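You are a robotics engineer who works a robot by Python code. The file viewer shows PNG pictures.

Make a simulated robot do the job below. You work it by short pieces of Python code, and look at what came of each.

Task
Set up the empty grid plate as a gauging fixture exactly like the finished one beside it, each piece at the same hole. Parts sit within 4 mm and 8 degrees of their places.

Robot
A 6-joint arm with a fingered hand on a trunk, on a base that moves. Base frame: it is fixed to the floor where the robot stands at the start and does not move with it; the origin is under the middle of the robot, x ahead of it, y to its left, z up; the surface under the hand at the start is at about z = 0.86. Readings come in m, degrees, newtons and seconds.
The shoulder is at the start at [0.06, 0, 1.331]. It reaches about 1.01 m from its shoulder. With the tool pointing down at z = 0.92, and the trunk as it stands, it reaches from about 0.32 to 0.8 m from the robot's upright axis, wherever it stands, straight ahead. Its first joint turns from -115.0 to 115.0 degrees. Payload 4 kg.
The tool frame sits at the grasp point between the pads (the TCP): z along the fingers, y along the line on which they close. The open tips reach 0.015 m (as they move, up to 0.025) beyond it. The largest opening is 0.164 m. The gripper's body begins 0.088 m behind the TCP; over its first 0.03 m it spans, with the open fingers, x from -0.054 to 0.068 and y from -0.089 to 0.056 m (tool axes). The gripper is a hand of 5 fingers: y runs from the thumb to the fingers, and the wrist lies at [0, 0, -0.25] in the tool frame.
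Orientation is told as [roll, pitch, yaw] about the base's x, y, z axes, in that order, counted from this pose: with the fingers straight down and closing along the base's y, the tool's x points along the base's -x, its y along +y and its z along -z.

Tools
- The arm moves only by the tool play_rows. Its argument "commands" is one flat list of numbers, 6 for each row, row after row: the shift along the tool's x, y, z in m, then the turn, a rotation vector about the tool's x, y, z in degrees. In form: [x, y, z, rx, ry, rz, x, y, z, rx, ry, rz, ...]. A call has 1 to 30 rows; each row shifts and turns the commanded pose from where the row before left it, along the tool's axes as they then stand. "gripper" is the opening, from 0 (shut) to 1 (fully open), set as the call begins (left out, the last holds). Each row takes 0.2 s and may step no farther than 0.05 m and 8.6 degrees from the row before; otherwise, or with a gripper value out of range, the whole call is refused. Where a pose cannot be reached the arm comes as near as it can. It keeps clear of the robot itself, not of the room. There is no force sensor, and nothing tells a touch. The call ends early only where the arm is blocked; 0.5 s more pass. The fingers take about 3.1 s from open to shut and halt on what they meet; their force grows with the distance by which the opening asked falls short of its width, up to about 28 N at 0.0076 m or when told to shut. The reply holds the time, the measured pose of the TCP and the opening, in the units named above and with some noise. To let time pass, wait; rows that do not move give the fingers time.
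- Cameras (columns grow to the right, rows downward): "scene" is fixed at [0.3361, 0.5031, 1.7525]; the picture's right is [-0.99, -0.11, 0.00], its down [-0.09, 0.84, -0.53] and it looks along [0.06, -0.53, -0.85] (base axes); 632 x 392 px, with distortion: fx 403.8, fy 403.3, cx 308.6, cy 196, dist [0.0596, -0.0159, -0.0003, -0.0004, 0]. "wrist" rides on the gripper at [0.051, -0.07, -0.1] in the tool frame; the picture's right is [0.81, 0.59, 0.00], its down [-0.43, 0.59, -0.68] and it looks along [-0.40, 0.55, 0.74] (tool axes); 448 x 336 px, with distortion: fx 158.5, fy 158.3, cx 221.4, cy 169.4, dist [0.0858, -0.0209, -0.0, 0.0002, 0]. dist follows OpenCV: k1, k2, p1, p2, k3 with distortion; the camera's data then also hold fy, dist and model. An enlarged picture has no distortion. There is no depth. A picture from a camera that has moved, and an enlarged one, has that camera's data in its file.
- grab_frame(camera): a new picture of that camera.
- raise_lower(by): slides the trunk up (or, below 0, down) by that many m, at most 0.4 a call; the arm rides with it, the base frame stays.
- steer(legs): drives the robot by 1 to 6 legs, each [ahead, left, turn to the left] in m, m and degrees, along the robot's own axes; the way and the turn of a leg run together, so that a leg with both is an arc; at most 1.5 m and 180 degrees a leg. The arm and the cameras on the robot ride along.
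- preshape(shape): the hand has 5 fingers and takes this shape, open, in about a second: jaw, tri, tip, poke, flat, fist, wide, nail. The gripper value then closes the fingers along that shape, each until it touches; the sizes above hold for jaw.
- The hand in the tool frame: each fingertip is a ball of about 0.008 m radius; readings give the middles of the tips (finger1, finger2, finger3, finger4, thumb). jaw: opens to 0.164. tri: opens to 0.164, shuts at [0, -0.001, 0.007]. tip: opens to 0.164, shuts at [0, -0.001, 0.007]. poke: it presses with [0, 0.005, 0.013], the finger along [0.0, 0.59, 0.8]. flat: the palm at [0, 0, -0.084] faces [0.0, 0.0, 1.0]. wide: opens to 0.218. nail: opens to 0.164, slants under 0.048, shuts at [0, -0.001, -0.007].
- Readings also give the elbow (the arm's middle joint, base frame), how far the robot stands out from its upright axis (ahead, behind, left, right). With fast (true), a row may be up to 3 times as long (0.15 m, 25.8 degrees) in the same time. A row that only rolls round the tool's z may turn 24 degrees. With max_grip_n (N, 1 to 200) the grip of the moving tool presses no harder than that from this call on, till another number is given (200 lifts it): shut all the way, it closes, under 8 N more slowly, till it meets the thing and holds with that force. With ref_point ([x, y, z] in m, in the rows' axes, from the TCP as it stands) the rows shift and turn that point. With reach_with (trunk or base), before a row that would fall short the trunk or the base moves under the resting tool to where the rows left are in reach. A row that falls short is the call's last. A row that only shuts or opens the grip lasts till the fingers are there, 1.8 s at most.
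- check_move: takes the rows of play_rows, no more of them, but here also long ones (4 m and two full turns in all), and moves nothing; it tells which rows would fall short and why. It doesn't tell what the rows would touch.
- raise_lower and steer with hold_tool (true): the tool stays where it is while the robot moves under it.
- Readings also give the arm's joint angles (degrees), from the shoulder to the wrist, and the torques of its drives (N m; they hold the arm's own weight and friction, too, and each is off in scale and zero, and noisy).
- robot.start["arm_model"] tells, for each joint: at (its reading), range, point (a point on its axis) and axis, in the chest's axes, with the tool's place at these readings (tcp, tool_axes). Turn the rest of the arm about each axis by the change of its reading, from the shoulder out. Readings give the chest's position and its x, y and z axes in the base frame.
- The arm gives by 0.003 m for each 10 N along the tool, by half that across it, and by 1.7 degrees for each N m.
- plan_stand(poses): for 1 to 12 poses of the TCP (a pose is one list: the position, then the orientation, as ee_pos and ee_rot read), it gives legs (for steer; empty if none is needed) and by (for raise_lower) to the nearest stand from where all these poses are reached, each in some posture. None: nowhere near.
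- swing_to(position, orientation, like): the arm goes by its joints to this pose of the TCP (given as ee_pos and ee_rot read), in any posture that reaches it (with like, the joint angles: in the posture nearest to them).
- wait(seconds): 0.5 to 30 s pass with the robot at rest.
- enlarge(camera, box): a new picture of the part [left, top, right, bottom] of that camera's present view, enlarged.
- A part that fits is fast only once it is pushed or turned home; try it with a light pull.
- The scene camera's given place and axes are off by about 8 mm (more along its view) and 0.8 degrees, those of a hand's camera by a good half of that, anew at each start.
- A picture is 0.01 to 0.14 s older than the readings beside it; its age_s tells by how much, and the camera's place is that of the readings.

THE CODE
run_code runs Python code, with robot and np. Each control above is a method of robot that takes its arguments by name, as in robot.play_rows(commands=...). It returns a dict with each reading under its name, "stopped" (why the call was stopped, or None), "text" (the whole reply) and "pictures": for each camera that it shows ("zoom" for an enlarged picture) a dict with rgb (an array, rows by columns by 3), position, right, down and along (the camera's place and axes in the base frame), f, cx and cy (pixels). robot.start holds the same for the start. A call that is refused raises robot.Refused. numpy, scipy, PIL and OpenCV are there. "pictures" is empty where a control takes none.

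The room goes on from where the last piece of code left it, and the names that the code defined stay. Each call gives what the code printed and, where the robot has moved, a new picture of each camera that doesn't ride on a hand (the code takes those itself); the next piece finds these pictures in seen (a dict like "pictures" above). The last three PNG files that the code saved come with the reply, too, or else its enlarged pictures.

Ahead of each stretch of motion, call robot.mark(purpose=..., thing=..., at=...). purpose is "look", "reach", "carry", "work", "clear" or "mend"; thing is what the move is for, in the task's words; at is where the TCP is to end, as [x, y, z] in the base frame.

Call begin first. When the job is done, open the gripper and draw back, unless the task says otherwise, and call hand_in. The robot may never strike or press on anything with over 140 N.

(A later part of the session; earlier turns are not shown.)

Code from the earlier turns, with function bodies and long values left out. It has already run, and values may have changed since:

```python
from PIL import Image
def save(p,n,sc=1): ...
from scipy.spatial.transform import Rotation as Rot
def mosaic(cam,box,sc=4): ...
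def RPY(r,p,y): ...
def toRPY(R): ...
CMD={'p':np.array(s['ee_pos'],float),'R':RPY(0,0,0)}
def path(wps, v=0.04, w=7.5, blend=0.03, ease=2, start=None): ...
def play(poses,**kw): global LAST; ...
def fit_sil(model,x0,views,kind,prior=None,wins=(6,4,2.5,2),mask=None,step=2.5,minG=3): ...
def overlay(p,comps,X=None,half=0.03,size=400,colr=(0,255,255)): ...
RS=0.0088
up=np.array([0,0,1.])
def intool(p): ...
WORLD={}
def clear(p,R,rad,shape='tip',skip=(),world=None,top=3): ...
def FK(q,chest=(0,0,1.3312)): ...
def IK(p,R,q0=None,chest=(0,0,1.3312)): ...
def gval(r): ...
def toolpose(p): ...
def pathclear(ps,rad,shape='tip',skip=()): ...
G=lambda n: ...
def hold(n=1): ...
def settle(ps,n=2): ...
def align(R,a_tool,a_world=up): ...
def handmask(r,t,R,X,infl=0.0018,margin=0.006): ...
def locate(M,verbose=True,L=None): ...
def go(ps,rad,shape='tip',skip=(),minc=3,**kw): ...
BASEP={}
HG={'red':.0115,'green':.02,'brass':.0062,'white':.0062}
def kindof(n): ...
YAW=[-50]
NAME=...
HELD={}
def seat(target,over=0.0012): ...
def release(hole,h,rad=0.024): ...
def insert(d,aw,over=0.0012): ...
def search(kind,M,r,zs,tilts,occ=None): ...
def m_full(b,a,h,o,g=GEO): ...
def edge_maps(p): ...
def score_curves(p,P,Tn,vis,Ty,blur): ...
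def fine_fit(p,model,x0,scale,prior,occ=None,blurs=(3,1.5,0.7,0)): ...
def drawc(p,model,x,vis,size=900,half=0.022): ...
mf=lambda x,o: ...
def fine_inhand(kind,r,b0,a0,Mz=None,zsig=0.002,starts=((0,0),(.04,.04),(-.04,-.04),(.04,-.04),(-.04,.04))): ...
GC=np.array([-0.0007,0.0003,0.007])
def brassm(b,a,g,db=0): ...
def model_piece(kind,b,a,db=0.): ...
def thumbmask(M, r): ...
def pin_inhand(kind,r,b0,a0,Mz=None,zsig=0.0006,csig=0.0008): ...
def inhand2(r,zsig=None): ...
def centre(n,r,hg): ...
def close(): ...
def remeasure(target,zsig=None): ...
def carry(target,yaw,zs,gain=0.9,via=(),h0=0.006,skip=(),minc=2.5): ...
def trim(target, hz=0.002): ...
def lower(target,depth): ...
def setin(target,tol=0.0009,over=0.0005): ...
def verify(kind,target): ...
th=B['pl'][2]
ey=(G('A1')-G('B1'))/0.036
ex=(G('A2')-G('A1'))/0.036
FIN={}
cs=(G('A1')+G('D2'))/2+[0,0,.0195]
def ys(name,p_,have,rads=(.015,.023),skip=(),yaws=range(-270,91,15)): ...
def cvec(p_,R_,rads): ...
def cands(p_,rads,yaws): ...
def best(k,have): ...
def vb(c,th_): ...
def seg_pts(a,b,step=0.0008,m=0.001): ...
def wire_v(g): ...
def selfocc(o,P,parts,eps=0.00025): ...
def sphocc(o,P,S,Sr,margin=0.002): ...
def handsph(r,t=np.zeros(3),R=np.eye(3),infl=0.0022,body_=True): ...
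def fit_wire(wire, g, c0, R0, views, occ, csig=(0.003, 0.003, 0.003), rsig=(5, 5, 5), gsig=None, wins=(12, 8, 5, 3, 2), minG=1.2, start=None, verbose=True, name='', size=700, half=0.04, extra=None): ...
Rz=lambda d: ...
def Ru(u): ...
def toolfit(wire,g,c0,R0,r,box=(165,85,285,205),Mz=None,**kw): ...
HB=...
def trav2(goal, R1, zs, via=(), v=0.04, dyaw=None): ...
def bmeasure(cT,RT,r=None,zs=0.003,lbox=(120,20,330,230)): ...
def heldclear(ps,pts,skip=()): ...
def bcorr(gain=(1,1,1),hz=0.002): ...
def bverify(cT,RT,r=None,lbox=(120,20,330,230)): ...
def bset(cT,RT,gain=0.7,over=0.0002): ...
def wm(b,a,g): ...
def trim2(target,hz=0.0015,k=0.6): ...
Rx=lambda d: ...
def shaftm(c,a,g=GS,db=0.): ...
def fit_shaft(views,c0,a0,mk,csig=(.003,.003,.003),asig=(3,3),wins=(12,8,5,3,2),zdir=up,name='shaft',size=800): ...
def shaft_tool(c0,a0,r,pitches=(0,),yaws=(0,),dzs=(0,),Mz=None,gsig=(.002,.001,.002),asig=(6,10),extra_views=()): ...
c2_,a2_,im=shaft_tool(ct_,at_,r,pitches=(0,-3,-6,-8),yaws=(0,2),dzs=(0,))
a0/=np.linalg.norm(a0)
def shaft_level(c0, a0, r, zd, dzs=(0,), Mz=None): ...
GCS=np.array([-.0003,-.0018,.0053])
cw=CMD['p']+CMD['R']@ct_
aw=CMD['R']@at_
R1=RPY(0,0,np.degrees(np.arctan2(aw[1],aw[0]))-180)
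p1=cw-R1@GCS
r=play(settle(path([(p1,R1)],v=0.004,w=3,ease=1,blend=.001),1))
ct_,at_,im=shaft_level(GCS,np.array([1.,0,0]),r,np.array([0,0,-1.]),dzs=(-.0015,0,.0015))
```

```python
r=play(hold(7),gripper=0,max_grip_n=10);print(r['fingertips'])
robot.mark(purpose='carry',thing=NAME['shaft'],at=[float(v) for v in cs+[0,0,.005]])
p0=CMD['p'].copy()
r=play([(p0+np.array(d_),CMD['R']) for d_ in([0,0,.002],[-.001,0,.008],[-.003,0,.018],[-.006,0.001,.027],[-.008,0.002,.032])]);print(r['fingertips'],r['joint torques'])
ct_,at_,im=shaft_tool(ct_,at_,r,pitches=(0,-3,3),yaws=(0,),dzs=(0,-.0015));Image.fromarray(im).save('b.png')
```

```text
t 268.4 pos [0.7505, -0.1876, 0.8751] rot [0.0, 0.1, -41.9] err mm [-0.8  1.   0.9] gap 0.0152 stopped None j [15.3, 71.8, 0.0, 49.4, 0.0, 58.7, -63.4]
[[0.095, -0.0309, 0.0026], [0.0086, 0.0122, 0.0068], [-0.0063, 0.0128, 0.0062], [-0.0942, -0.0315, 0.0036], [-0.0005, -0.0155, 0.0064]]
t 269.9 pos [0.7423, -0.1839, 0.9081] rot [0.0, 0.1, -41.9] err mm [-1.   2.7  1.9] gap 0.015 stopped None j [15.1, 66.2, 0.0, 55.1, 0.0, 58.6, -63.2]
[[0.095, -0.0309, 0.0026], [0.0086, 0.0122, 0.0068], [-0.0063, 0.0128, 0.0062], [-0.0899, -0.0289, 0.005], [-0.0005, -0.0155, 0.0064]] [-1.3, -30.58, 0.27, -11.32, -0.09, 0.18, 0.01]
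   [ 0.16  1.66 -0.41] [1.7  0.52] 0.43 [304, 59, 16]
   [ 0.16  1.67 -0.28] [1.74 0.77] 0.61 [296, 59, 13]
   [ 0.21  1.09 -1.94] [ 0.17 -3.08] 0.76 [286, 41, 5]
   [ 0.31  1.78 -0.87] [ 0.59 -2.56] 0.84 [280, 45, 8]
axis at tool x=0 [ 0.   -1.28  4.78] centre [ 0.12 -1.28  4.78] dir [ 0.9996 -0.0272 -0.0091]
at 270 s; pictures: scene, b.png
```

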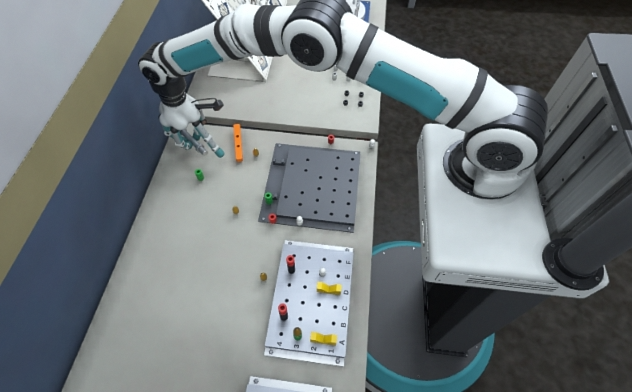

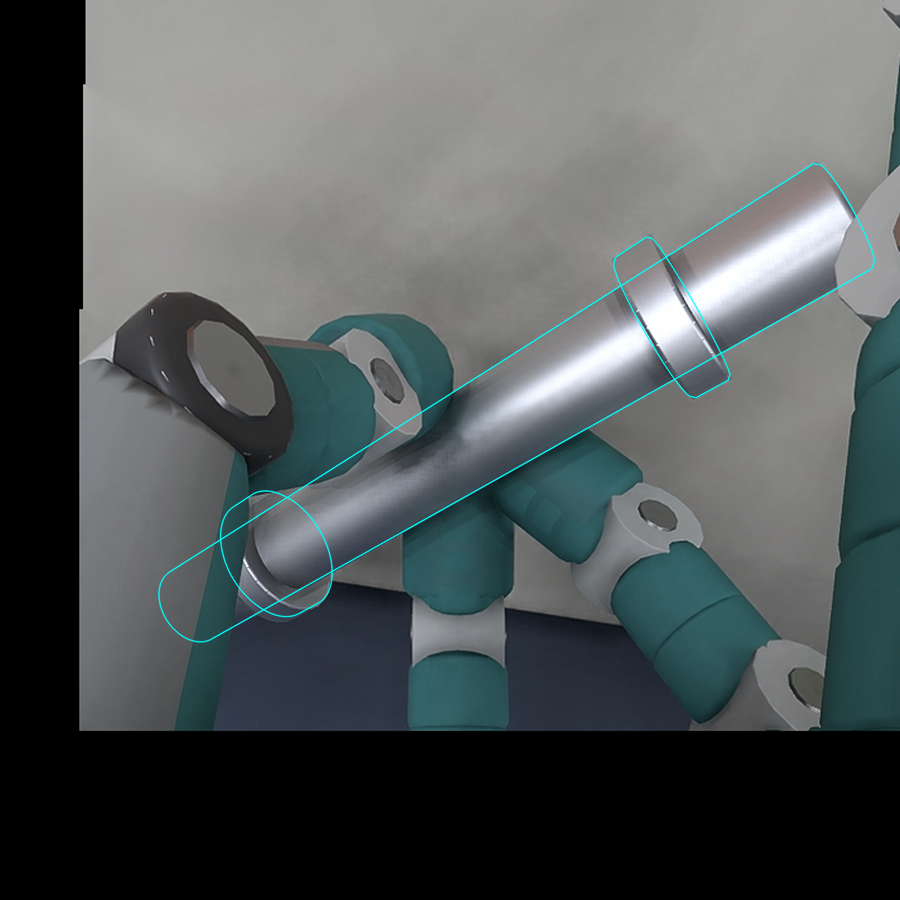

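```python
cs=(G('A1')+G('D2'))/2+[0,0,.0191]
at_=np.array([1,-.02,0.]);at_/=np.linalg.norm(at_)
Rp=align(RPY(0,0,np.degrees(th)-90),at_,ey);print(toRPY(Rp))
OFF=np.array([-0.0016,0.0017,0.001])
hov=cs+[0,0,.021]-Rp@ct_
ps=trav2(hov-OFF,Rp,0.978,via=[(0.44,0.12)],v=0.04)
HB.update(ct=ct_,Rt=np.stack([at_,np.cross([0,0,-1.],at_),[0,0,-1.]],1))
print(heldclear(ps,np.vstack(shaftm(np.zeros(3),np.array([1.,0,0])))[::7],skip=['table']))
r=go(ps,0.016,'tip',skip=['table'],minc=2.5);print(r['fingertips'])
def shaft_meas(r):
    global ct_,at_
    M=mosaic('wrist',[100,10,350,240],4);p,(t,R)=locate(M)
    ct_,at_,im=shaft_tool(ct_,at_,r,pitches=(0,-2,2),yaws=(0,-1.5),dzs=(0,));c=t+R@ct_;a=R@at_
    dd=np.array([[(c+a*s*.054-(cs+ey*s*.054))@v for v in(ex,ey,up)] for s in(1,-1)]);print('at A, at D (across, along, up) mm',(dd*1000).round(2).tolist())
    return c,a,dd,(M,p,t,R),im
c,a,dd,vw_,im=shaft_meas(r);Image.fromarray(im).save('b.png');save(vw_[0],'a.png')
```

```text
[  0.       0.     -92.4392]
[(5.3, 'VD', 25), (5.3, 'VD', 26), (5.5, 'VA', 25)]
rows 27 min clearance (21.9, 'A3', 'f2', 25) joint margin 12.4
t 276.4 pos [0.3369, 0.2412, 0.9197] rot [0.1, -0.3, -92.4] err mm [0.5 0.3 0.5] gap 0.0144 stopped None j [-41.1, 24.9, 0.0, 134.1, -0.5, 21.0, 44.0]
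[[0.095, -0.0309, 0.0026], [0.0089, 0.0121, 0.0054], [-0.0081, 0.0125, 0.0057], [-0.0897, -0.0285, 0.0051], [-0.0001, -0.0142, 0.0065]]
holes ['B1', 'B3', 'C1', 'E3', 'F4'] rms 0.03 e [ 0.54  0.93 -0.78] [-0.08 -0.04 -0.02] | TCP-cmd [-0.75  1.58  1.46] [-0.26 -0.07  0.06]
   [-0.07  0.28  0.06] [ 0.2  -0.29] 0.24 [297, 53, 15]
   [0.13 0.64 0.86] [-0.45 -0.67] 0.43 [296, 50, 11]
   [-0.03  0.34  0.75] [0.18 0.42] 0.64 [244, 52, 11]
   [-0.01  0.36  1.18] [0.14 0.74] 1.05 [238, 49, 7]
axis at tool x=0 [ 0.   -1.    4.84] centre [ 0.05 -1.    4.84] dir [ 0.9997 -0.0234  0.0051]
at A, at D (across, along, up) mm [[0.9, -0.21, 20.88], [1.37, -0.2, 21.92]]
at 276 s; pictures: scene, b.png, a.png
```

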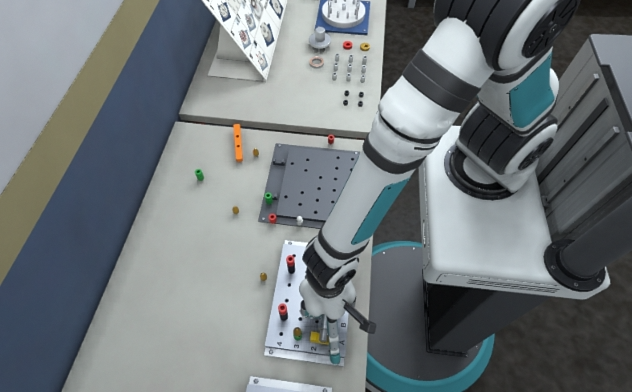

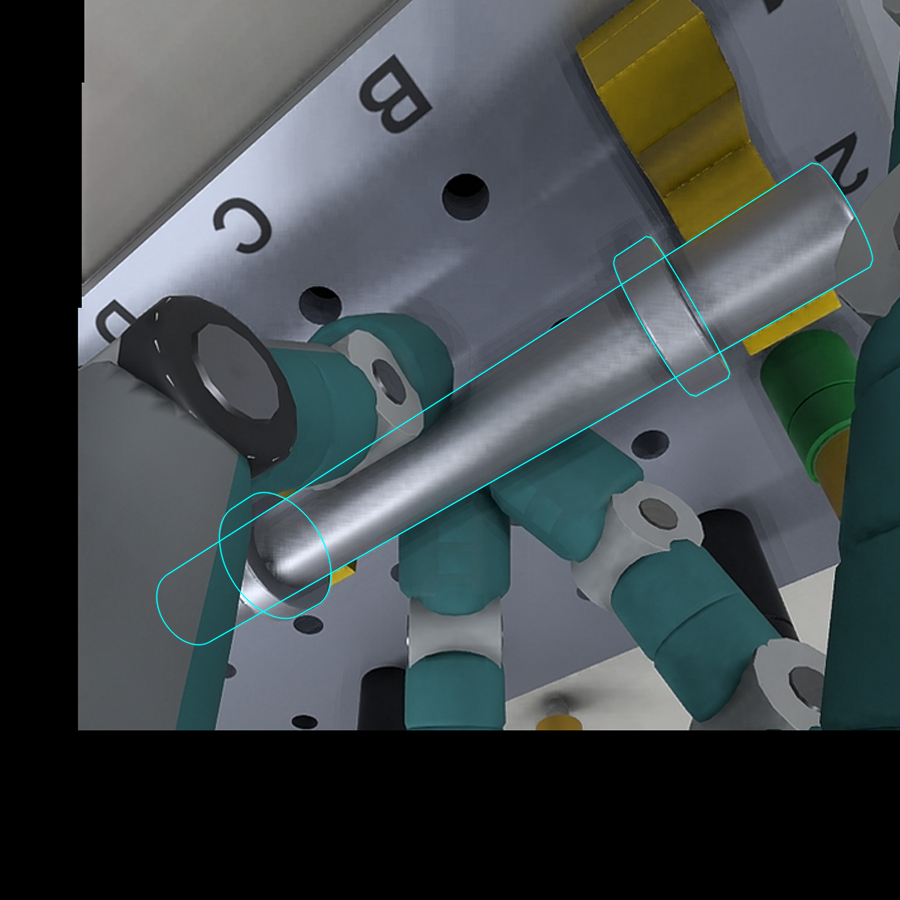

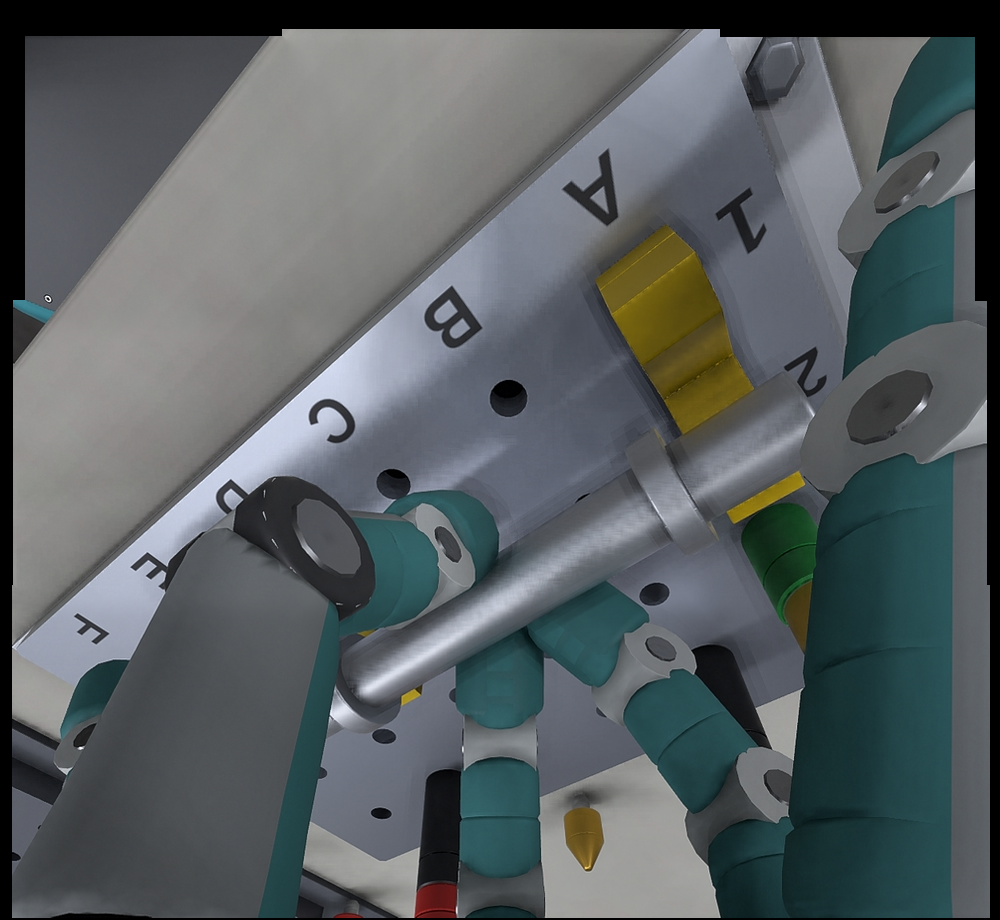

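```python
dm=dd.mean(0);p1=CMD['p']-ex*dm[0]*0.75-ey*dm[1];R1=CMD['R'];H=dm[2]
print(clear(p1-[0,0,H]+OFF,R1,.016,'tip',top=4),clear(p1-[0,0,H]+OFF,R1,.0225,'tip',top=4))
r=play([(p1-[0,0,z],R1) for z in(.003,.008,.013,.017,H-.002,H-.0005,H,H)]);print(r['fingertips'],r['joint torques'])
c,a,dd,vw_,im=shaft_meas(r);Image.fromarray(im).save('b.png')
```

```text
[(8.3, 'plate', 'f2'), (13.3, 'A3', 'f2'), (16.0, 'VD', 'f4'), (17.1, 'VA', 'f1')] [(8.3, 'plate', 'f2'), (8.8, 'A3', 'f2'), (14.7, 'VD', 'f3'), (16.0, 'VA', 'f2')]
t 278.5 pos [0.3348, 0.2416, 0.8995] rot [0.1, -0.3, -92.4] err mm [-0.8  0.5  1.7] gap 0.0149 stopped None j [-41.2, 28.5, 0.0, 133.7, -0.6, 17.9, 44.3]
[[0.095, -0.0309, 0.0026], [0.0089, 0.0121, 0.0054], [-0.0081, 0.0125, 0.0057], [-0.0897, -0.0285, 0.0051], [0.0002, -0.0141, 0.0062]] [-0.59, -16.64, 0.12, -5.16, 0.0, 0.18, -0.02]
holes ['B1', 'C3', 'C4', 'E3', 'F4'] rms 0.04 e [ 0.31 -0.4   0.59] [-0.01 -0.08 -0.03] | TCP-cmd [-1.45  1.08  1.62] [-0.27 -0.13  0.04]
   [-0.04  0.12 -0.51] [-0.11  0.22] 0.28 [298, 47, 15]
   [0.05 0.35 0.49] [-0.12  1.65] 0.82 [276, 56, 8]
   [-0.05  0.13 -0.86] [ 0.   -0.17] 0.92 [292, 48, 13]
   [0.18 0.7  1.46] [-0.55  2.  ] 0.79 [202, 55, 7]
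axis at tool x=0 [ 0.   -0.88  4.33] centre [ 0.01 -0.88  4.33] dir [ 0.9998 -0.0215  0.0012]
at A, at D (across, along, up) mm [[-0.39, -0.55, 0.35], [-0.16, -0.55, 0.98]]
at 279 s; pictures: scene, b.png
```

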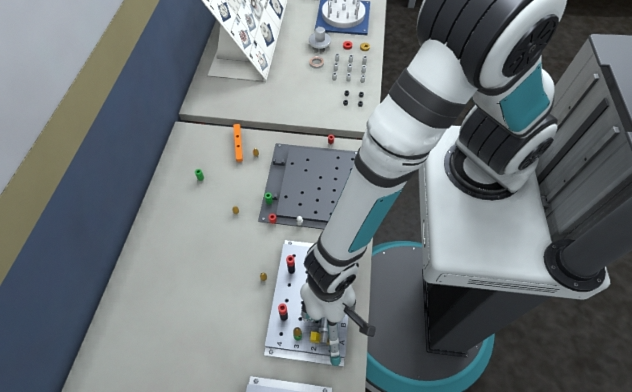

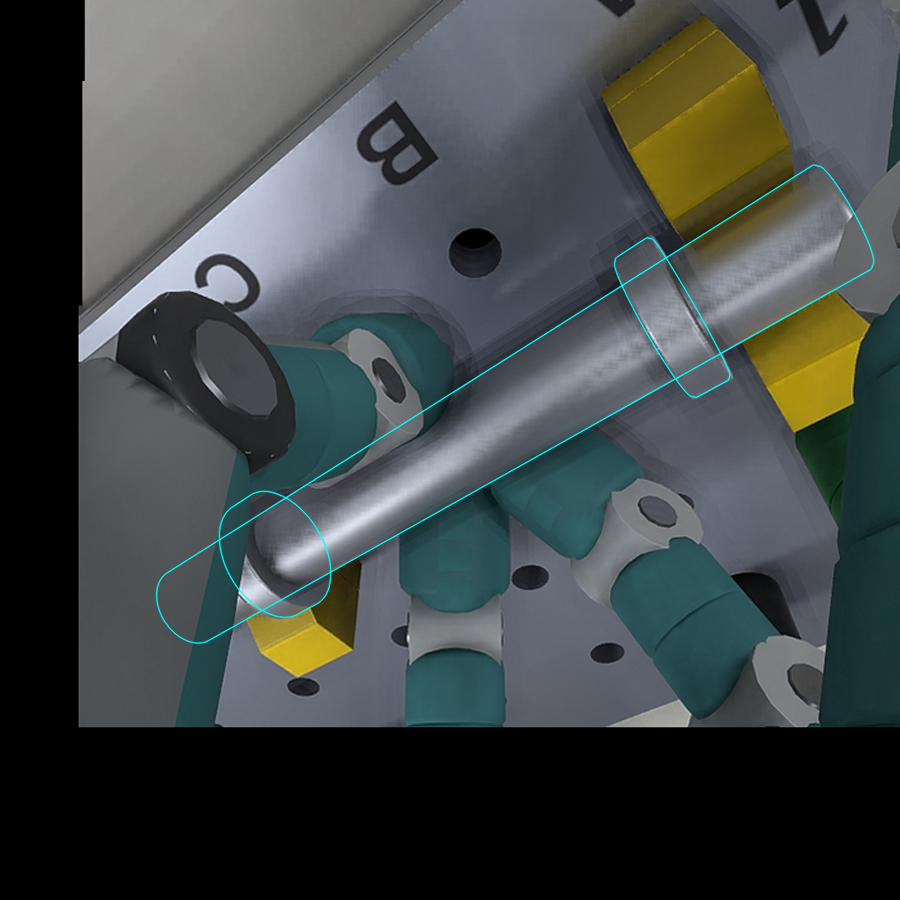

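```python
robot.mark(purpose='clear',thing=NAME['shaft'],at=[float(v) for v in CMD['p']+[0,0,.07]])
r=play(hold(2),gripper=gval(0.0235));print(r['fingertips'])
c,a,dd,vw_,im=shaft_meas(r);Image.fromarray(im).save('b.png')
for k in('shaftP','col1','col2'): WORLD[k]=FIN[k]
def ysc(name,p_,W,rads,skip=(),mn=4,step=10,dx=0):
    W={k:v for k,v in W.items() if k not in skip};o=[];j1=-np.degrees(np.arctan2(p_[1],p_[0]-.06-dx))
    for y in range(-260,100,step):
        if abs(-j1-y-90)>163: continue
        c=min(clear(p_,RPY(0,0,y),q,'tip',world=W,top=1)[0] for q in rads)
        if c[0]>mn: o.append(f'{y}:{c[0]:.0f}')
    print(name,'|',' '.join(o))
W=dict(WORLD);pk=lambda n,mn=4,step=10:ysc('pick '+n,BASEP[n]+[0,0,HG[kindof(n)]+.007],W,(.015,.024),[n,'table','rflange'],mn,step)
pl=lambda h,z,k,step=10:ysc(f'place {h} {k}',G(h)+[0,0,z+HG[k]+.007],W,(.015,.0215),[h,'plate','pflange','table'],4,step)
for n in('red_s1','red_s2','green1','green3','white1','brass1','brass2','brass4'): pk(n)
pl('F3',0,'red');pl('F3',.02,'green');pl('F3',.05,'white');W['F3']=FIN['F3']
pl('F1',0,'green');pl('F1',.03,'brass');W['F1']=FIN['F1'];pl('C3',0,'red',5);pl('C3',.02,'white')
for n in('red_s2','green1'): W.pop(n)
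HG['white']=.009;pk('white2',-2,5);W.pop('F1');W['F3']=('cyl',G('F3'),up,.05,RS);pk('white2',-2,5);HG['white']=.0075
```

```text
t 280.1 pos [0.3348, 0.2402, 0.8978] rot [0.1, -0.3, -92.4] err mm [-0.8 -0.9  0. ] gap 0.0322 stopped None j [-41.2, 28.6, 0.0, 133.7, -0.6, 17.7, 44.2]
[[0.1117, -0.0358, -0.0112], [0.0137, 0.0189, 0.0062], [-0.0138, 0.0187, 0.006], [-0.1061, -0.0343, -0.0039], [-0.0001, -0.0226, 0.0058]]
holes ['B1', 'C3', 'C4', 'E3', 'F3', 'F4'] rms 0.06 e [ 0.03  0.69 -0.51] [-0.14  0.02 -0.04] | TCP-cmd [-1.64  0.91  0.78] [-0.27 -0.1   0.07]
   [ 0.18  0.16 -0.54] [-0.06  0.44] 0.15 [394, 49, 28]
   [ 0.16  0.2  -0.59] [0.01 0.19] 0.4 [396, 50, 31]
   [0.3  0.77 0.64] [-0.01  1.41] 0.87 [347, 57, 14]
   [0.28 0.78 0.17] [0.63 0.37] 1.0 [338, 45, 25]
axis at tool x=0 [ 0.   -0.71  3.79] centre [ 0.19 -0.72  3.79] dir [ 0.9998 -0.0205 -0.0065]
at A, at D (across, along, up) mm [[-0.39, -0.55, 0.47], [-0.21, -0.55, 0.26]]
pick red_s1 | -10:5 0:10 10:8 20:7 30:6
pick red_s2 | -100:4 -90:4 40:4 50:4 60:4 70:5
pick green1 | 
pick green3 | -260:33 -250:27 -240:24 -230:24 -220:21 -210:16 -200:14 -190:15 -180:20 -170:28 -160:40 -150:36 -140:20 -130:8 -120:7 -110:12 -100:21 -90:33 -80:46 -70:28 -60:17 -50:20 -40:34 -30:50 -20:37 -10:26 0:19 10:12 20:7 30:9 40:17 50:28 60:42
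pick white1 | -260:10 -250:18 -240:13 -230:10 -220:8 -120:4 -110:20 -100:15 -90:11 -80:9 -70:9 -60:12 -50:16 -40:21 -30:16 -20:12 -10:9 0:9
pick brass1 | -210:5 10:7 20:8 30:6 40:6 50:8
pick brass2 | -250:25 -240:13 -230:16 -220:22 -210:20 -200:22 -190:11 -110:10 -100:25 -90:28 -80:23 -70:20 -60:21 -50:18 40:19 50:31 60:25 70:21
pick brass4 | 
place F3 red | -190:10 -180:9
place F3 green | -190:11 -180:18 -170:20 -160:18 -150:18 -140:17 -130:17 -120:12 -110:5 -50:8 -40:6 20:7 30:14 40:20 50:20 60:18 70:17 80:14 90:10
place F3 white | -200:8 -190:13 -180:19 -170:24 -160:24 -150:23 -140:25 -130:19 -120:14 -110:8 -60:6 -50:11 -40:9 -30:4 10:5 20:10 30:15 40:21 50:25 60:23 70:24 80:23 90:17
place F1 green | -160:19 -150:7 -100:4 -40:6 -30:6 50:10 60:14
place F1 brass | -220:10 -160:20 -150:13 -140:7 -110:6 -100:12 -90:14 -80:14 -70:8 -40:8 -30:15 -20:15 -10:14 0:6 50:11 60:17 70:10 80:5
place C3 red | -165:5 -160:6 -155:5 20:5
place C3 white | -190:6 -180:7 -170:10 -160:13 -150:5 20:6
pick white2 | -220:-0 -215:-0 -210:-0 -205:-0 -200:-0 -195:-0 -190:-0 -185:-0 -180:-0 -175:-0 -170:-0 -165:-0 -160:-0 -155:-0 -150:-0 -145:-0 -140:-0 -135:-0 -130:-0 -125:-0 -120:-0 -115:-1 -100:-0 -75:1 -70:1 -65:0 -60:-0 -55:-0 -50:-0 -45:-0 -40:-0 -15:-0 -10:-0 -5:-0 0:-0 5:-0 10:-0 15:-0 20:-0 25:-0 30:-0 35:-0 40:-0 45:-0 50:-0 55:-0 60:-0 65:0 70:1 75:1
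pick white2 | -220:-0 -215:-0 -210:-0 -205:-0 -200:-0 -195:-0 -190:-0 -185:-0 -180:-0 -175:-0 -170:-0 -165:-0 -160:-0 -155:-0 -150:-0 -145:-0 -140:-0 -135:-0 -130:-0 -125:-0 -120:-0 -115:-1 -100:-0 -75:1 -70:1 -65:0 -60:-0 -55:-0 -50:-0 -45:-0 -40:-0 -15:-0 -10:-0 -5:-0 0:-0 5:-0 10:-0 15:-0 20:-0 25:-0 30:-0 35:-0 40:-0 45:-0 50:-0 55:-0 60:-0 65:0 70:1 75:1
at 280 s; pictures: scene, b.png
```

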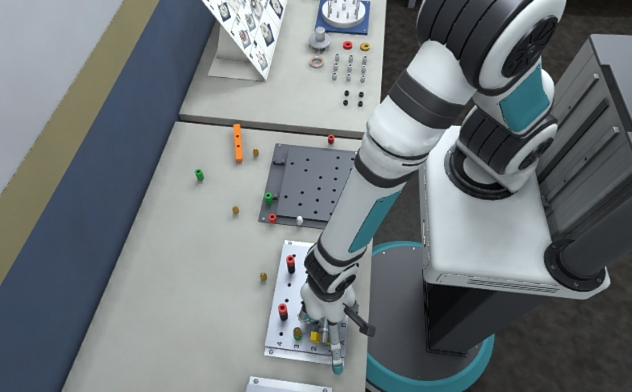

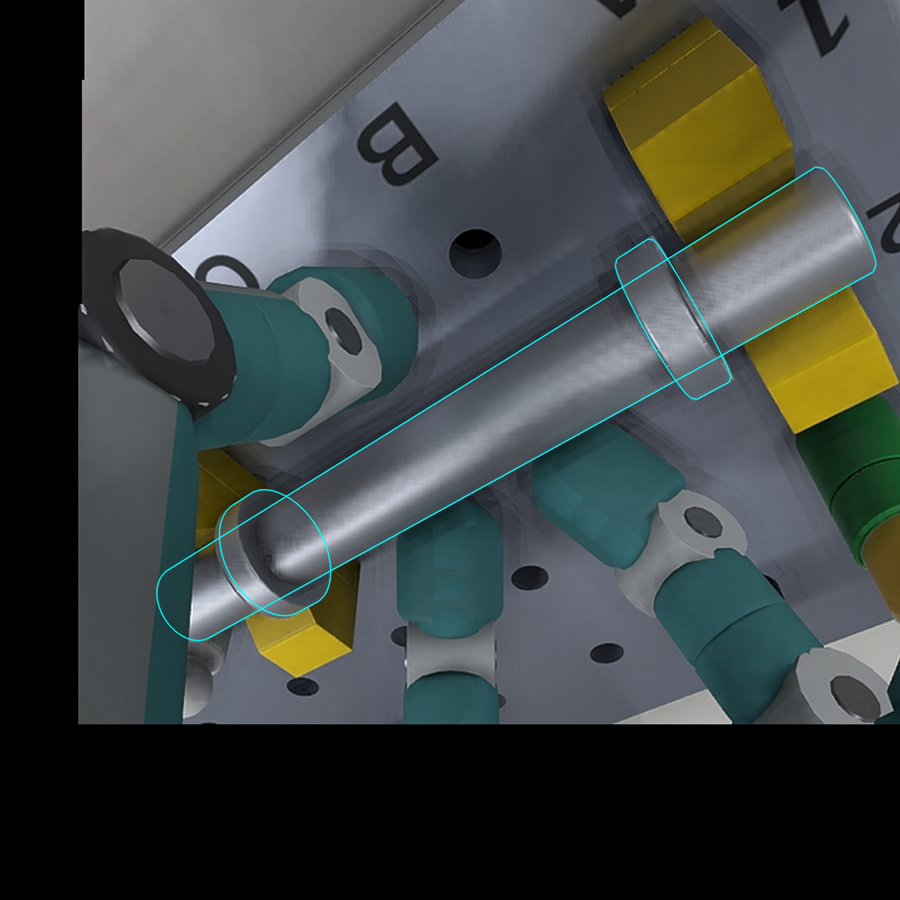

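```python
def ysd(name,p_,W,rads,skip=(),mn=-1,step=10,shape='tip'):
    W={k:v for k,v in W.items() if k not in skip};o=[];j1=-np.degrees(np.arctan2(p_[1],p_[0]-.01))
    for y in range(-260,100,step):
        if abs(-j1-y-90)>163: continue
        c=min(clear(p_,RPY(0,0,y),q,shape,world=W,top=1)[0] for q in rads)
        if c[0]>mn: o.append(f'{y}:{c[0]:.0f}{c[1]}/{c[2]}')
    print(name,'|',' '.join(o))
W=dict(WORLD)
print(W['cradle1'],W['green1'],W['red_s2'])
ysd('red_s2',BASEP['red_s2']+[0,0,.0195],W,(.015,.024),['red_s2','table','rflange'],2)
ysd('red_s1',BASEP['red_s1']+[0,0,.0195],W,(.015,.024),['red_s1','table'],2)
ysd('green1',BASEP['green1']+[0,0,.027],W,(.015,.024),['green1','table','rflange'],0)
W.pop('red_s2');ysd('green1 after red',BASEP['green1']+[0,0,.027],W,(.015,.024),['green1','table','rflange'],0)
ysd('brass4',BASEP['brass4']+[0,0,.0145],W,(.015,.024),['brass4','table'],-1)
W['F3']=FIN['F3'];ysd('brass4+F3',BASEP['brass4']+[0,0,.0145],W,(.015,.024),['brass4','table'],-1)
ysd('brass1',BASEP['brass1']+[0,0,.0145],W,(.015,.024),['brass1','table','bar'],3)
ysd('F3r',G('F3')+[0,0,.0195],WORLD,(.015,.0215),['plate','pflange','table'],2,5)
ysd('C3r',G('C3')+[0,0,.0205],WORLD,(.015,.0205),['plate','pflange','table'],2,5)
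```

```text
('box', array([ 0.4979, -0.0451,  0.872 ]), np.float64(-0.02177520263502854), array([0.018, 0.006, 0.012])) ('cyl', array([ 0.5039, -0.029 ,  0.8632]), array([0., 0., 1.]), 0.04, 0.0088) ('cyl', array([0.4855, 0.0254, 0.8632]), array([0., 0., 1.]), 0.03, 0.0088)
red_s2 | -240:3rack/f2 -230:3rack/f2 -220:3brass2/f1 -180:3green1/f2 -170:3rack/f3 -160:3rack/f3 -150:4rack/f3 -100:5rack/f4 -90:5rack/f4 -80:4plate/f1 -70:4plate/f1 -60:4rack/th -50:3cradle1/f4 -40:3rack/th -30:3rack/th -20:3rack/th -10:4rack/th 40:5green1/th 50:5rack/f1 60:5rack/f1 70:6rack/f2
red_s1 | -180:4rack/f1 -40:3rack/f1 -30:4white1/f1 -10:5white1/f1 0:10rack/f3 10:8rack/f3 20:7rack/f3 30:7rack/f3
green1 | -250:1cradle1/f2 -240:1cradle1/f2 -230:1cradle1/f2 -220:1cradle1/f2 -210:1cradle1/f2 -160:1cradle1/f3 -150:1cradle1/f3 -140:1cradle1/f3 -130:1cradle1/f3 -120:1cradle1/f3 -110:1cradle1/f3 -100:1cradle1/f3 -90:1cradle1/f3 -80:2cradle1/f3 -70:1cradle1/th -60:1cradle1/th -40:1cradle1/th -30:1cradle1/th -20:1cradle1/th -10:1cradle1/th 0:1cradle1/th 10:1cradle1/th 20:1cradle1/th 30:1cradle1/th 60:1cradle1/th
green1 after red | -250:1cradle1/f2 -240:1cradle1/f2 -230:1cradle1/f2 -220:1cradle1/f2 -210:1cradle1/f2 -160:1cradle1/f3 -150:1cradle1/f3 -140:1cradle1/f3 -130:1cradle1/f3 -120:1cradle1/f3 -110:1cradle1/f3 -100:1cradle1/f3 -90:1cradle1/f3 -80:2cradle1/f3 -70:1cradle1/th -60:1cradle1/th -40:1cradle1/th -30:1cradle1/th -20:1cradle1/th -10:1cradle1/th 0:1cradle1/th 10:1cradle1/th 20:1cradle1/th 30:1cradle1/th 60:1cradle1/th
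brass4 | -90:1plate/f1 50:1plate/f1 60:-1E4/f2 90:1E4/f2
brass4+F3 | -90:1plate/f1 50:1plate/f1 60:-1E4/f2 90:1E4/f2
brass1 | -260:6cradle0/f3 -250:6cradle0/f3 -240:9cradle0/f3 -230:10rflange/f4 -220:7rflange/f4 -210:7rflange/f4 -200:4rack/f4 -130:8rflange/f4 -120:8cradle0/th -110:6cradle0/th -100:7cradle0/th -90:12cradle0/th -80:8rflange/f1 -70:7rflange/f1 -60:6rack/f1 10:7rflange/f1 20:9cradle0/f2 30:6cradle0/f2 40:6cradle0/f2 50:10cradle0/f2
F3r | -195:4VD/f4 -190:10E4/th -185:13E4/th -180:9brass4/f1 -115:3E2/th -110:3E4/f2 -40:4white2/f4 30:4E2/f2 35:7E2/f2 40:2brass4/f4 60:2E2/f3
C3r | -170:3VD/f3 -165:6VD/f3 -160:7B4/f1 -155:6B4/f1 -125:4A3/f1 20:5B4/f3 25:5A3/f3 30:4A3/f3 65:2shaftP/f2 70:2col1/f2
at 280 s; pictures: none, as the robot has not moved
```

```python
HG['red']=0.0125;n='red_s2';yaw=-95
Rg=RPY(0,0,yaw);gp=BASEP[n]+[0,0,HG['red']]-Rg@GC
p0=CMD['p'].copy();pre=gp+[0.05,0,0.045]-OFF
wps=[(p0+[0,0,.078],CMD['R']),(np.r_[0.46,0.10,0.976],Rg),(np.r_[pre[:2]+[-.01,.01],0.965],Rg),(pre,Rg)]
ps=path(wps,v=0.032,w=7,blend=0.015,ease=3)
pathclear([(pre+OFF-[x,0,0],Rg) for x in np.linspace(0,.06,7)],.0235,'tiplight')
robot.mark(purpose='reach',thing=NAME['red'],at=[float(v) for v in gp])
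r=go(settle(ps,1),0.0235,'tiplight',skip=['table','plate'],minc=2.5)
def avgpose(k=8):
    Q=[toolpose(robot.grab_frame(camera='wrist')['pictures']['wrist']) for _ in range(k)];P=np.array([q[0] for q in Q]);print('sd',P.std(0)*1000)
    return P.mean(0),Rot.from_matrix([q[1] for q in Q]).mean().as_matrix()
M=mosaic('wrist',[60,0,400,300],4);pa,(ta,Ra)=locate(M);Ta=avgpose();ra=dict(r)
print({k:ra[k] for k in('robot x, y, heading','chest position','ee_pos','ee_rot')});save(M,'a.png',.7)
```

```text
[(13.6, 'E4', 'f1', 6), (22.8, 'E4', 'f1', 5), (29.2, 'red_s2', 'th', 2)]
rows 17 min clearance (3.4, 'shaftP', 'f3', 0) joint margin 12.3
t 283.9 pos [0.5368, 0.025, 0.9378] rot [0.0, 0.0, -94.9] err mm [-0.1  0.6  1.1] gap 0.0322 stopped None j [-3.0, 32.7, 0.0, 114.4, 0.1, 32.8, 7.8]
holes ['r42', 'r43', 'r50', 'r51'] rms 0.03 e [0.71 0.03 0.09] [-0.04 -0.05 -0.06] | TCP-cmd [-0.64  2.78  1.3 ] [-0.02 -0.01  0.15]
sd [0. 0. 0.]
{'robot x, y, heading': [0.0019, -0.0019, -0.2], 'chest position': [0.003, 0.0016, 1.2324], 'ee_pos': [0.5368, 0.025, 0.9378], 'ee_rot': [0.0, 0.0, -94.9]}
at 284 s; pictures: scene, a.png
```

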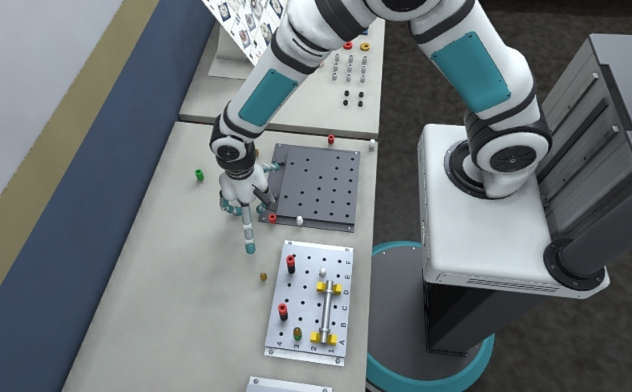

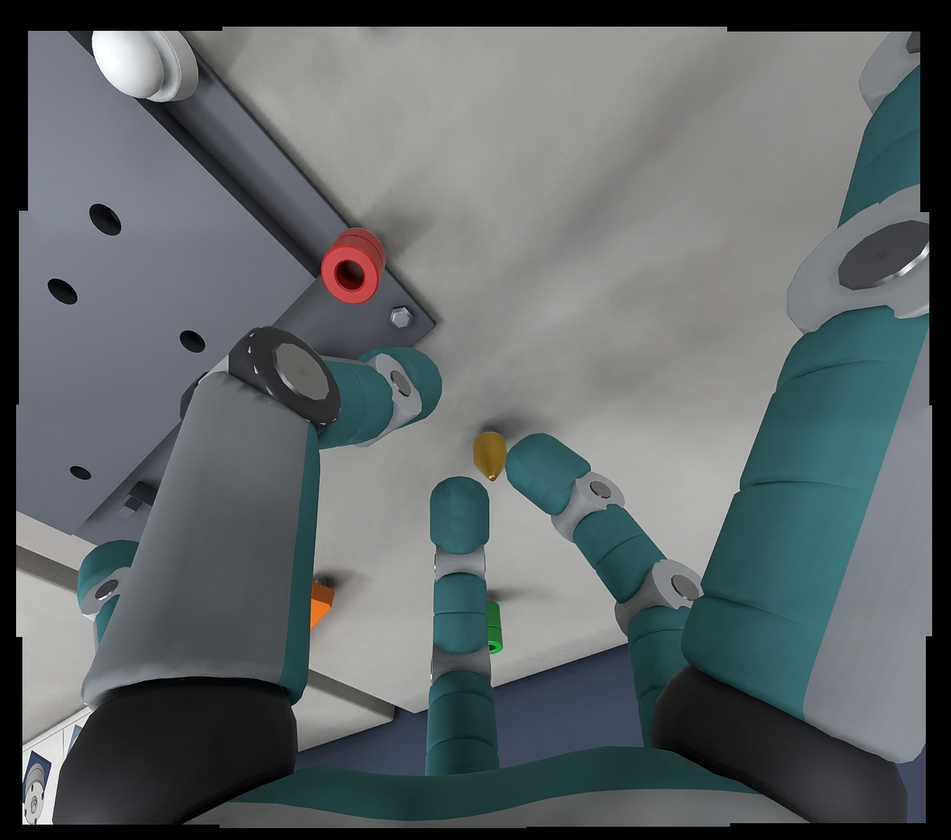

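```python
r=robot.steer(legs=[[-0.05,0,0]]);LAST=r;print(r['text'])
Tb=avgpose(1);print('by readings',(Tb[0]-Ta[0])*1000,Rot.from_matrix(Tb[1]@Ta[1].T).as_rotvec(degrees=True))
CMD_old=dict(p=CMD['p'].copy(),R=CMD['R'].copy())
dyaw=r['robot x, y, heading'][2]-ra['robot x, y, heading'][2]
CMD['p']=CMD_old['p']+(Tb[0]-Ta[0])*[1,1,0];CMD['R']=Rz(Rot.from_matrix(Tb[1]@Ta[1].T).as_rotvec(degrees=True)[2])@CMD_old['R']
M=mosaic('wrist',[60,0,400,300],4);pb,(tb,Rb)=locate(M);save(M,'a.png',.7)
print('by holes',(tb-ta)*1000,Rot.from_matrix(Rb@Ra.T).as_rotvec(degrees=True),'heading',dyaw)
```

```text
clock: 285.4
ee_pos: [0.4859, 0.0267, 0.9379]
ee_rot: [0.1, -0.1, -94.8]
finger_gap: 0.0322
shape: tip
fingertips: [[0.1124, -0.0371, -0.0111], [0.0137, 0.0189, 0.0062], [-0.0138, 0.0187, 0.006], [-0.1122, -0.0359, -0.0108], [-0.0001, -0.0226, 0.0058]]
joint angles: [-3.0, 32.7, 0.0, 114.4, 0.1, 32.8, 7.8]
joint torques: [-0.42, -18.21, 0.19, -7.71, 0.02, 0.25, -0.04]
elbow: [0.2346, 0.0123, 1.5088]
trunk travel left (down, up): [-0.759, 0.231]
robot x, y, heading: [-0.0477, -0.0026, 0.1]
stands out: [0.599, 0.332, 0.308, 0.308]
chest position: [-0.0485, 0.0017, 1.2303]
chest axes: [[1.0, 0.0017, -0.0016], [-0.0017, 1.0, -0.0009], [0.0016, 0.0009, 1.0]]
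sd [0. 0. 0.]
by readings [-50.7008  -0.0163  -0.0929] [0.0832 0.0103 0.1202]
holes ['r32', 'r33', 'r34', 'r35', 'r40', 'r41'] rms 0.12 e [0.64 1.08 0.64] [-0.07 -0.16 -0.12] | TCP-cmd [-0.57  3.73  1.91] [ 0.04 -0.11  0.09]
by holes [-50.6346   0.9292   0.6057] [ 0.0583 -0.1     0.0611] heading 0.30000000000000004
at 285 s; pictures: scene, a.png
```

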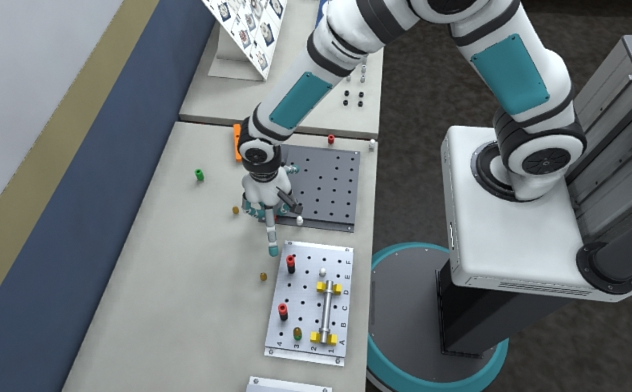

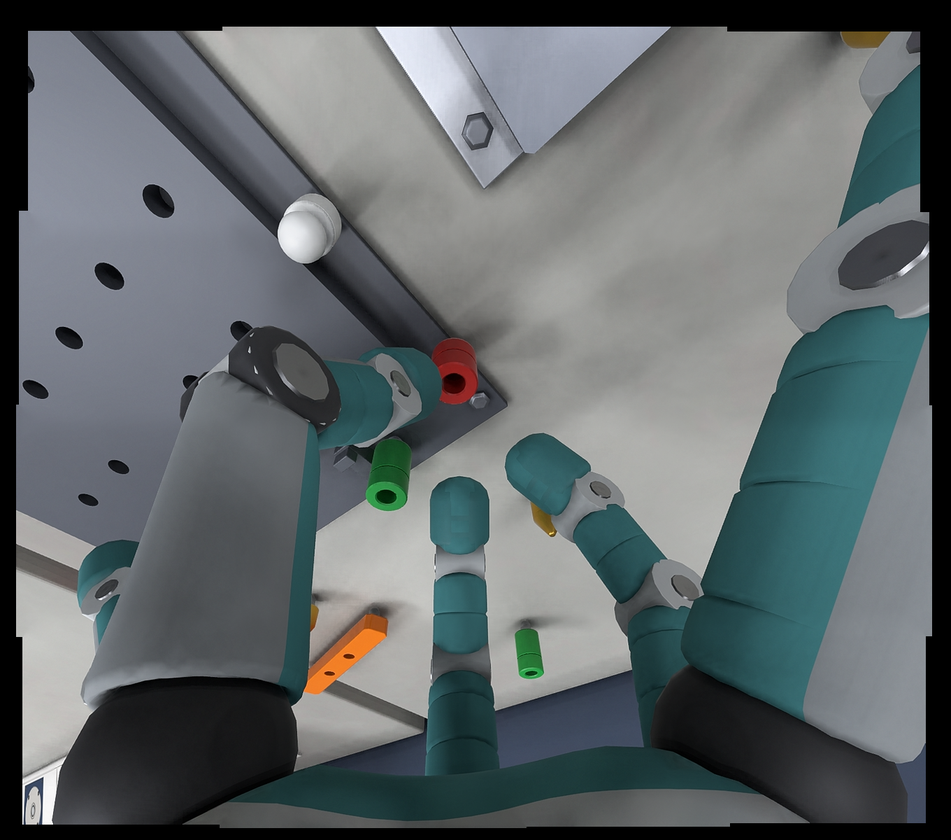

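```python
CMD['p']=CMD['p']+[0,0.0007,0];CH=(-0.0505,0,1.2312);IK.__defaults__=(None,CH);FK.__defaults__=(CH,)
YAW[0]=toRPY(CMD['R'])[2]
goal=gp-(0.5*(tb-CMD['p'])+0.5*OFF)+[0,0,.0005]
ps=settle(path([(np.r_[goal[:2],CMD['p'][2]-.012],CMD['R']),(goal,CMD['R'])],v=0.014,ease=2,blend=0.003),1)
r=go(ps,0.0235,'tiplight',skip=['table'],minc=2.5)
e,im=centre(n,LAST,HG['red']);Image.fromarray(im).save('a.png')
```

```text
rows 7 min clearance (5.8, 'red_s2', 'f2', 4) joint margin 33.2
t 287.2 pos [0.4857, 0.026, 0.8947] rot [0.1, -0.1, -94.8] err mm [-0.7  2.3  3. ] gap 0.0322 stopped None j [-2.9, 38.5, 0.0, 113.3, 0.1, 28.0, 7.7]
no holes; from readings
red seen at [-1.02 -0.11 -0.01] 0.24 [211] to centre [-1.17 -0.25  0.09] TCP-cmd [-0.9  2.5  0.8]
at 287 s; pictures: scene, a.png
```

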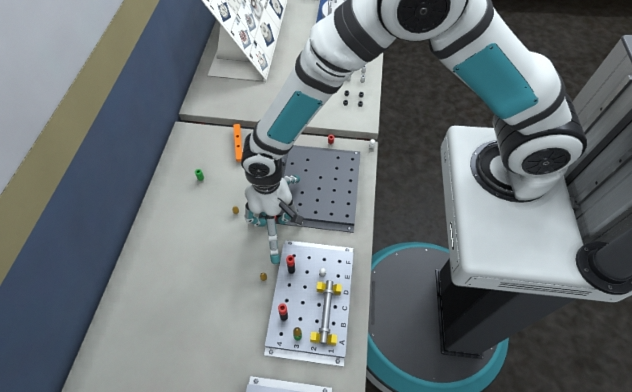

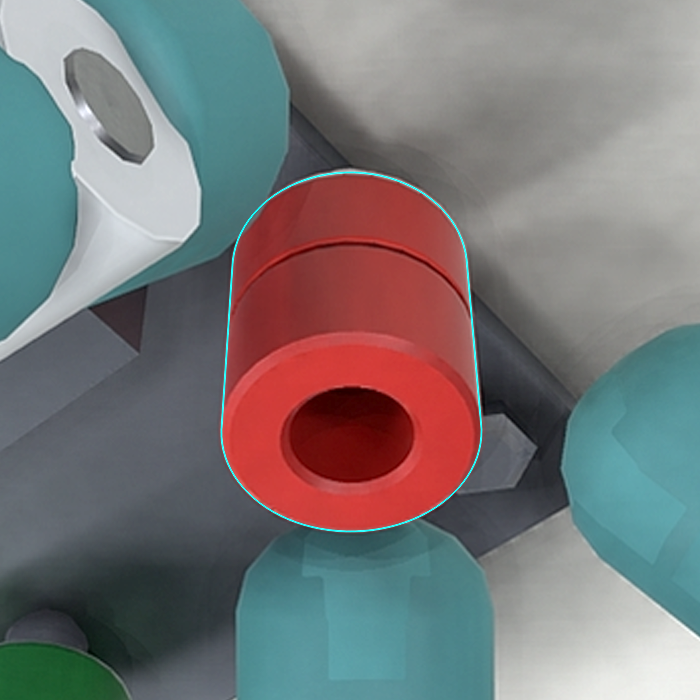

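```python
im=close();Image.fromarray(im).save('a.png')
assert np.degrees(np.arccos(-HELD['a'][2]))<7
tg=G('F3');d,im=carry(tg,-186,0.968,h0=0.0075);Image.fromarray(im).save('b.png')
```

```text
t 288.5 pos [0.485, 0.0262, 0.8925] rot [0.1, -0.1, -94.8] err mm [0.1 2.8 0.8] gap 0.0141 stopped None j [-2.8, 38.4, 0.0, 113.6, 0.1, 28.0, 7.6]
[[0.1108, -0.0358, -0.0093], [0.0089, 0.012, 0.0063], [-0.0077, 0.0105, 0.0063], [-0.1111, -0.0365, -0.0091], [-0.0001, -0.0154, 0.0063]]
fine [np.float64(0.509), np.float64(0.51), np.float64(0.51), np.float64(0.51)] base [ 0.42 -0.44 19.68] tilt [ 1.52 -1.25] at tips [ 0.8 -0.7] circ [ 1.7 -0.8 14.7]
rows 19 min clearance (13.4, 'rack', 'f4', 0) joint margin 16.0
t 292.5 pos [0.3848, 0.1132, 0.9136] rot [-1.1, 1.3, 174.3] err mm [-0.8 -0.2  1.6] gap 0.0151 stopped None j [-16.4, 27.7, 0.0, 130.6, 1.6, 20.0, 110.5]
[[0.0883, -0.0289, 0.0051], [0.0089, 0.012, 0.0063], [-0.0079, 0.0102, 0.0059], [-0.0885, -0.0289, 0.0059], [-0.0001, -0.0154, 0.0063]]
holes ['D3', 'E3', 'F4'] rms 0.03 e [1.8  0.26 0.95] [-0.01 -0.06 -0.01] | TCP-cmd [0.67 2.49 1.86] [-0.1   0.08  0.42]
fine [np.float64(0.631), np.float64(0.631), np.float64(0.631), np.float64(0.631)] base [ 1.01 -0.63 18.66] tilt [ 0.08 -1.06] at tips [ 1.  -0.8] circ [ 1.8 -0.8 14.7]
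axis [-0.021  0.003  1.   ] peg tip - target [3.06 0.87 9.4 ]
at 293 s; pictures: scene, a.png, b.png
```

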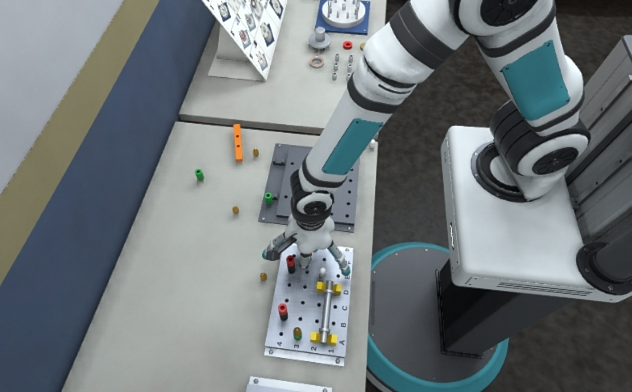

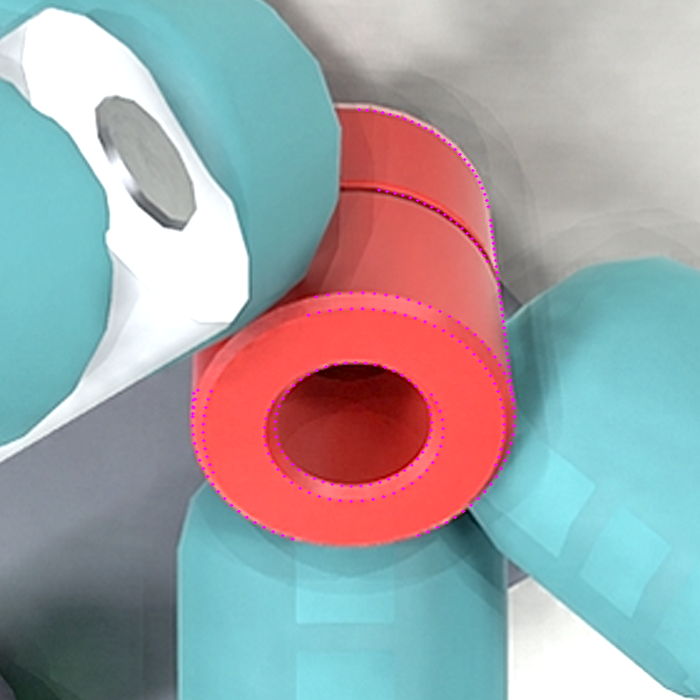

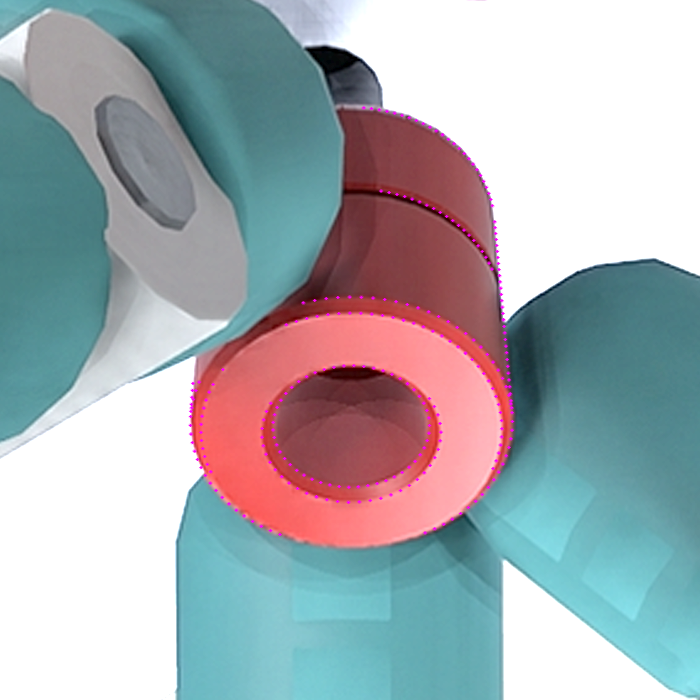

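```python
def remeasure(target,zsig=None):
    M=mosaic('wrist',[70,0,380,290],4);p,(t,R)=locate(M);im=inhand2(LAST,zsig)
    d=t+R@(HELD['b']-HELD['a']*.01)-target;aw=R@HELD['a'];print('axis',aw.round(3),'peg tip - target',(d*1000).round(2))
    HELD.update(d=d,aw=aw,view=(M,p,t,R));return d,im
d,im=remeasure(tg);save(HELD['view'][0],'a.png',.7)
OFF=np.array([-0.0006,0.002,0.0012])
d,im=trim2(tg,hz=0.002,k=0.5);Image.fromarray(im).save('b.png')
```

```text
holes ['C2', 'C3', 'D3', 'D4', 'E3', 'F4', 'r12', 'r14', 'r24', 'r25'] rms 0.07 e [1.81 0.15 0.94] [ 0.02 -0.05 -0.05] | TCP-cmd [0.63 2.48 1.82] [-0.07  0.09  0.39]
fine [np.float64(0.631), np.float64(0.632), np.float64(0.632), np.float64(0.631)] base [ 1.   -0.61 18.67] tilt [ 0.06 -1.08] at tips [ 1.  -0.8] circ [ 1.8 -0.8 14.7]
axis [-0.021  0.003  1.   ] peg tip - target [3.02 0.85 9.35]
t 293.3 pos [0.3821, 0.1152, 0.9058] rot [-1.1, 1.2, 174.4] err mm [-1.1  2.4  1.1] gap 0.0151 stopped None j [-16.5, 28.8, 0.0, 130.8, 1.7, 18.9, 110.6]
holes ['C2', 'C3', 'D3', 'D4', 'E3', 'r14', 'r24', 'r25'] rms 0.06 e [-0.11  0.65 -0.21] [-0.01  0.01 -0.15] | TCP-cmd [0.17 3.34 1.65] [-0.08  0.12  0.41]
fine [np.float64(0.618), np.float64(0.619), np.float64(0.616), np.float64(0.619)] base [ 1.13 -0.98 18.4 ] tilt [ 0.17 -0.56] at tips [ 1.2 -1.1] circ [ 1.8 -0.8 14.7]
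axis [-0.02  -0.006  1.   ] peg tip - target [0.29 1.54 2.12]
at 293 s; pictures: scene, a.png, b.png
```

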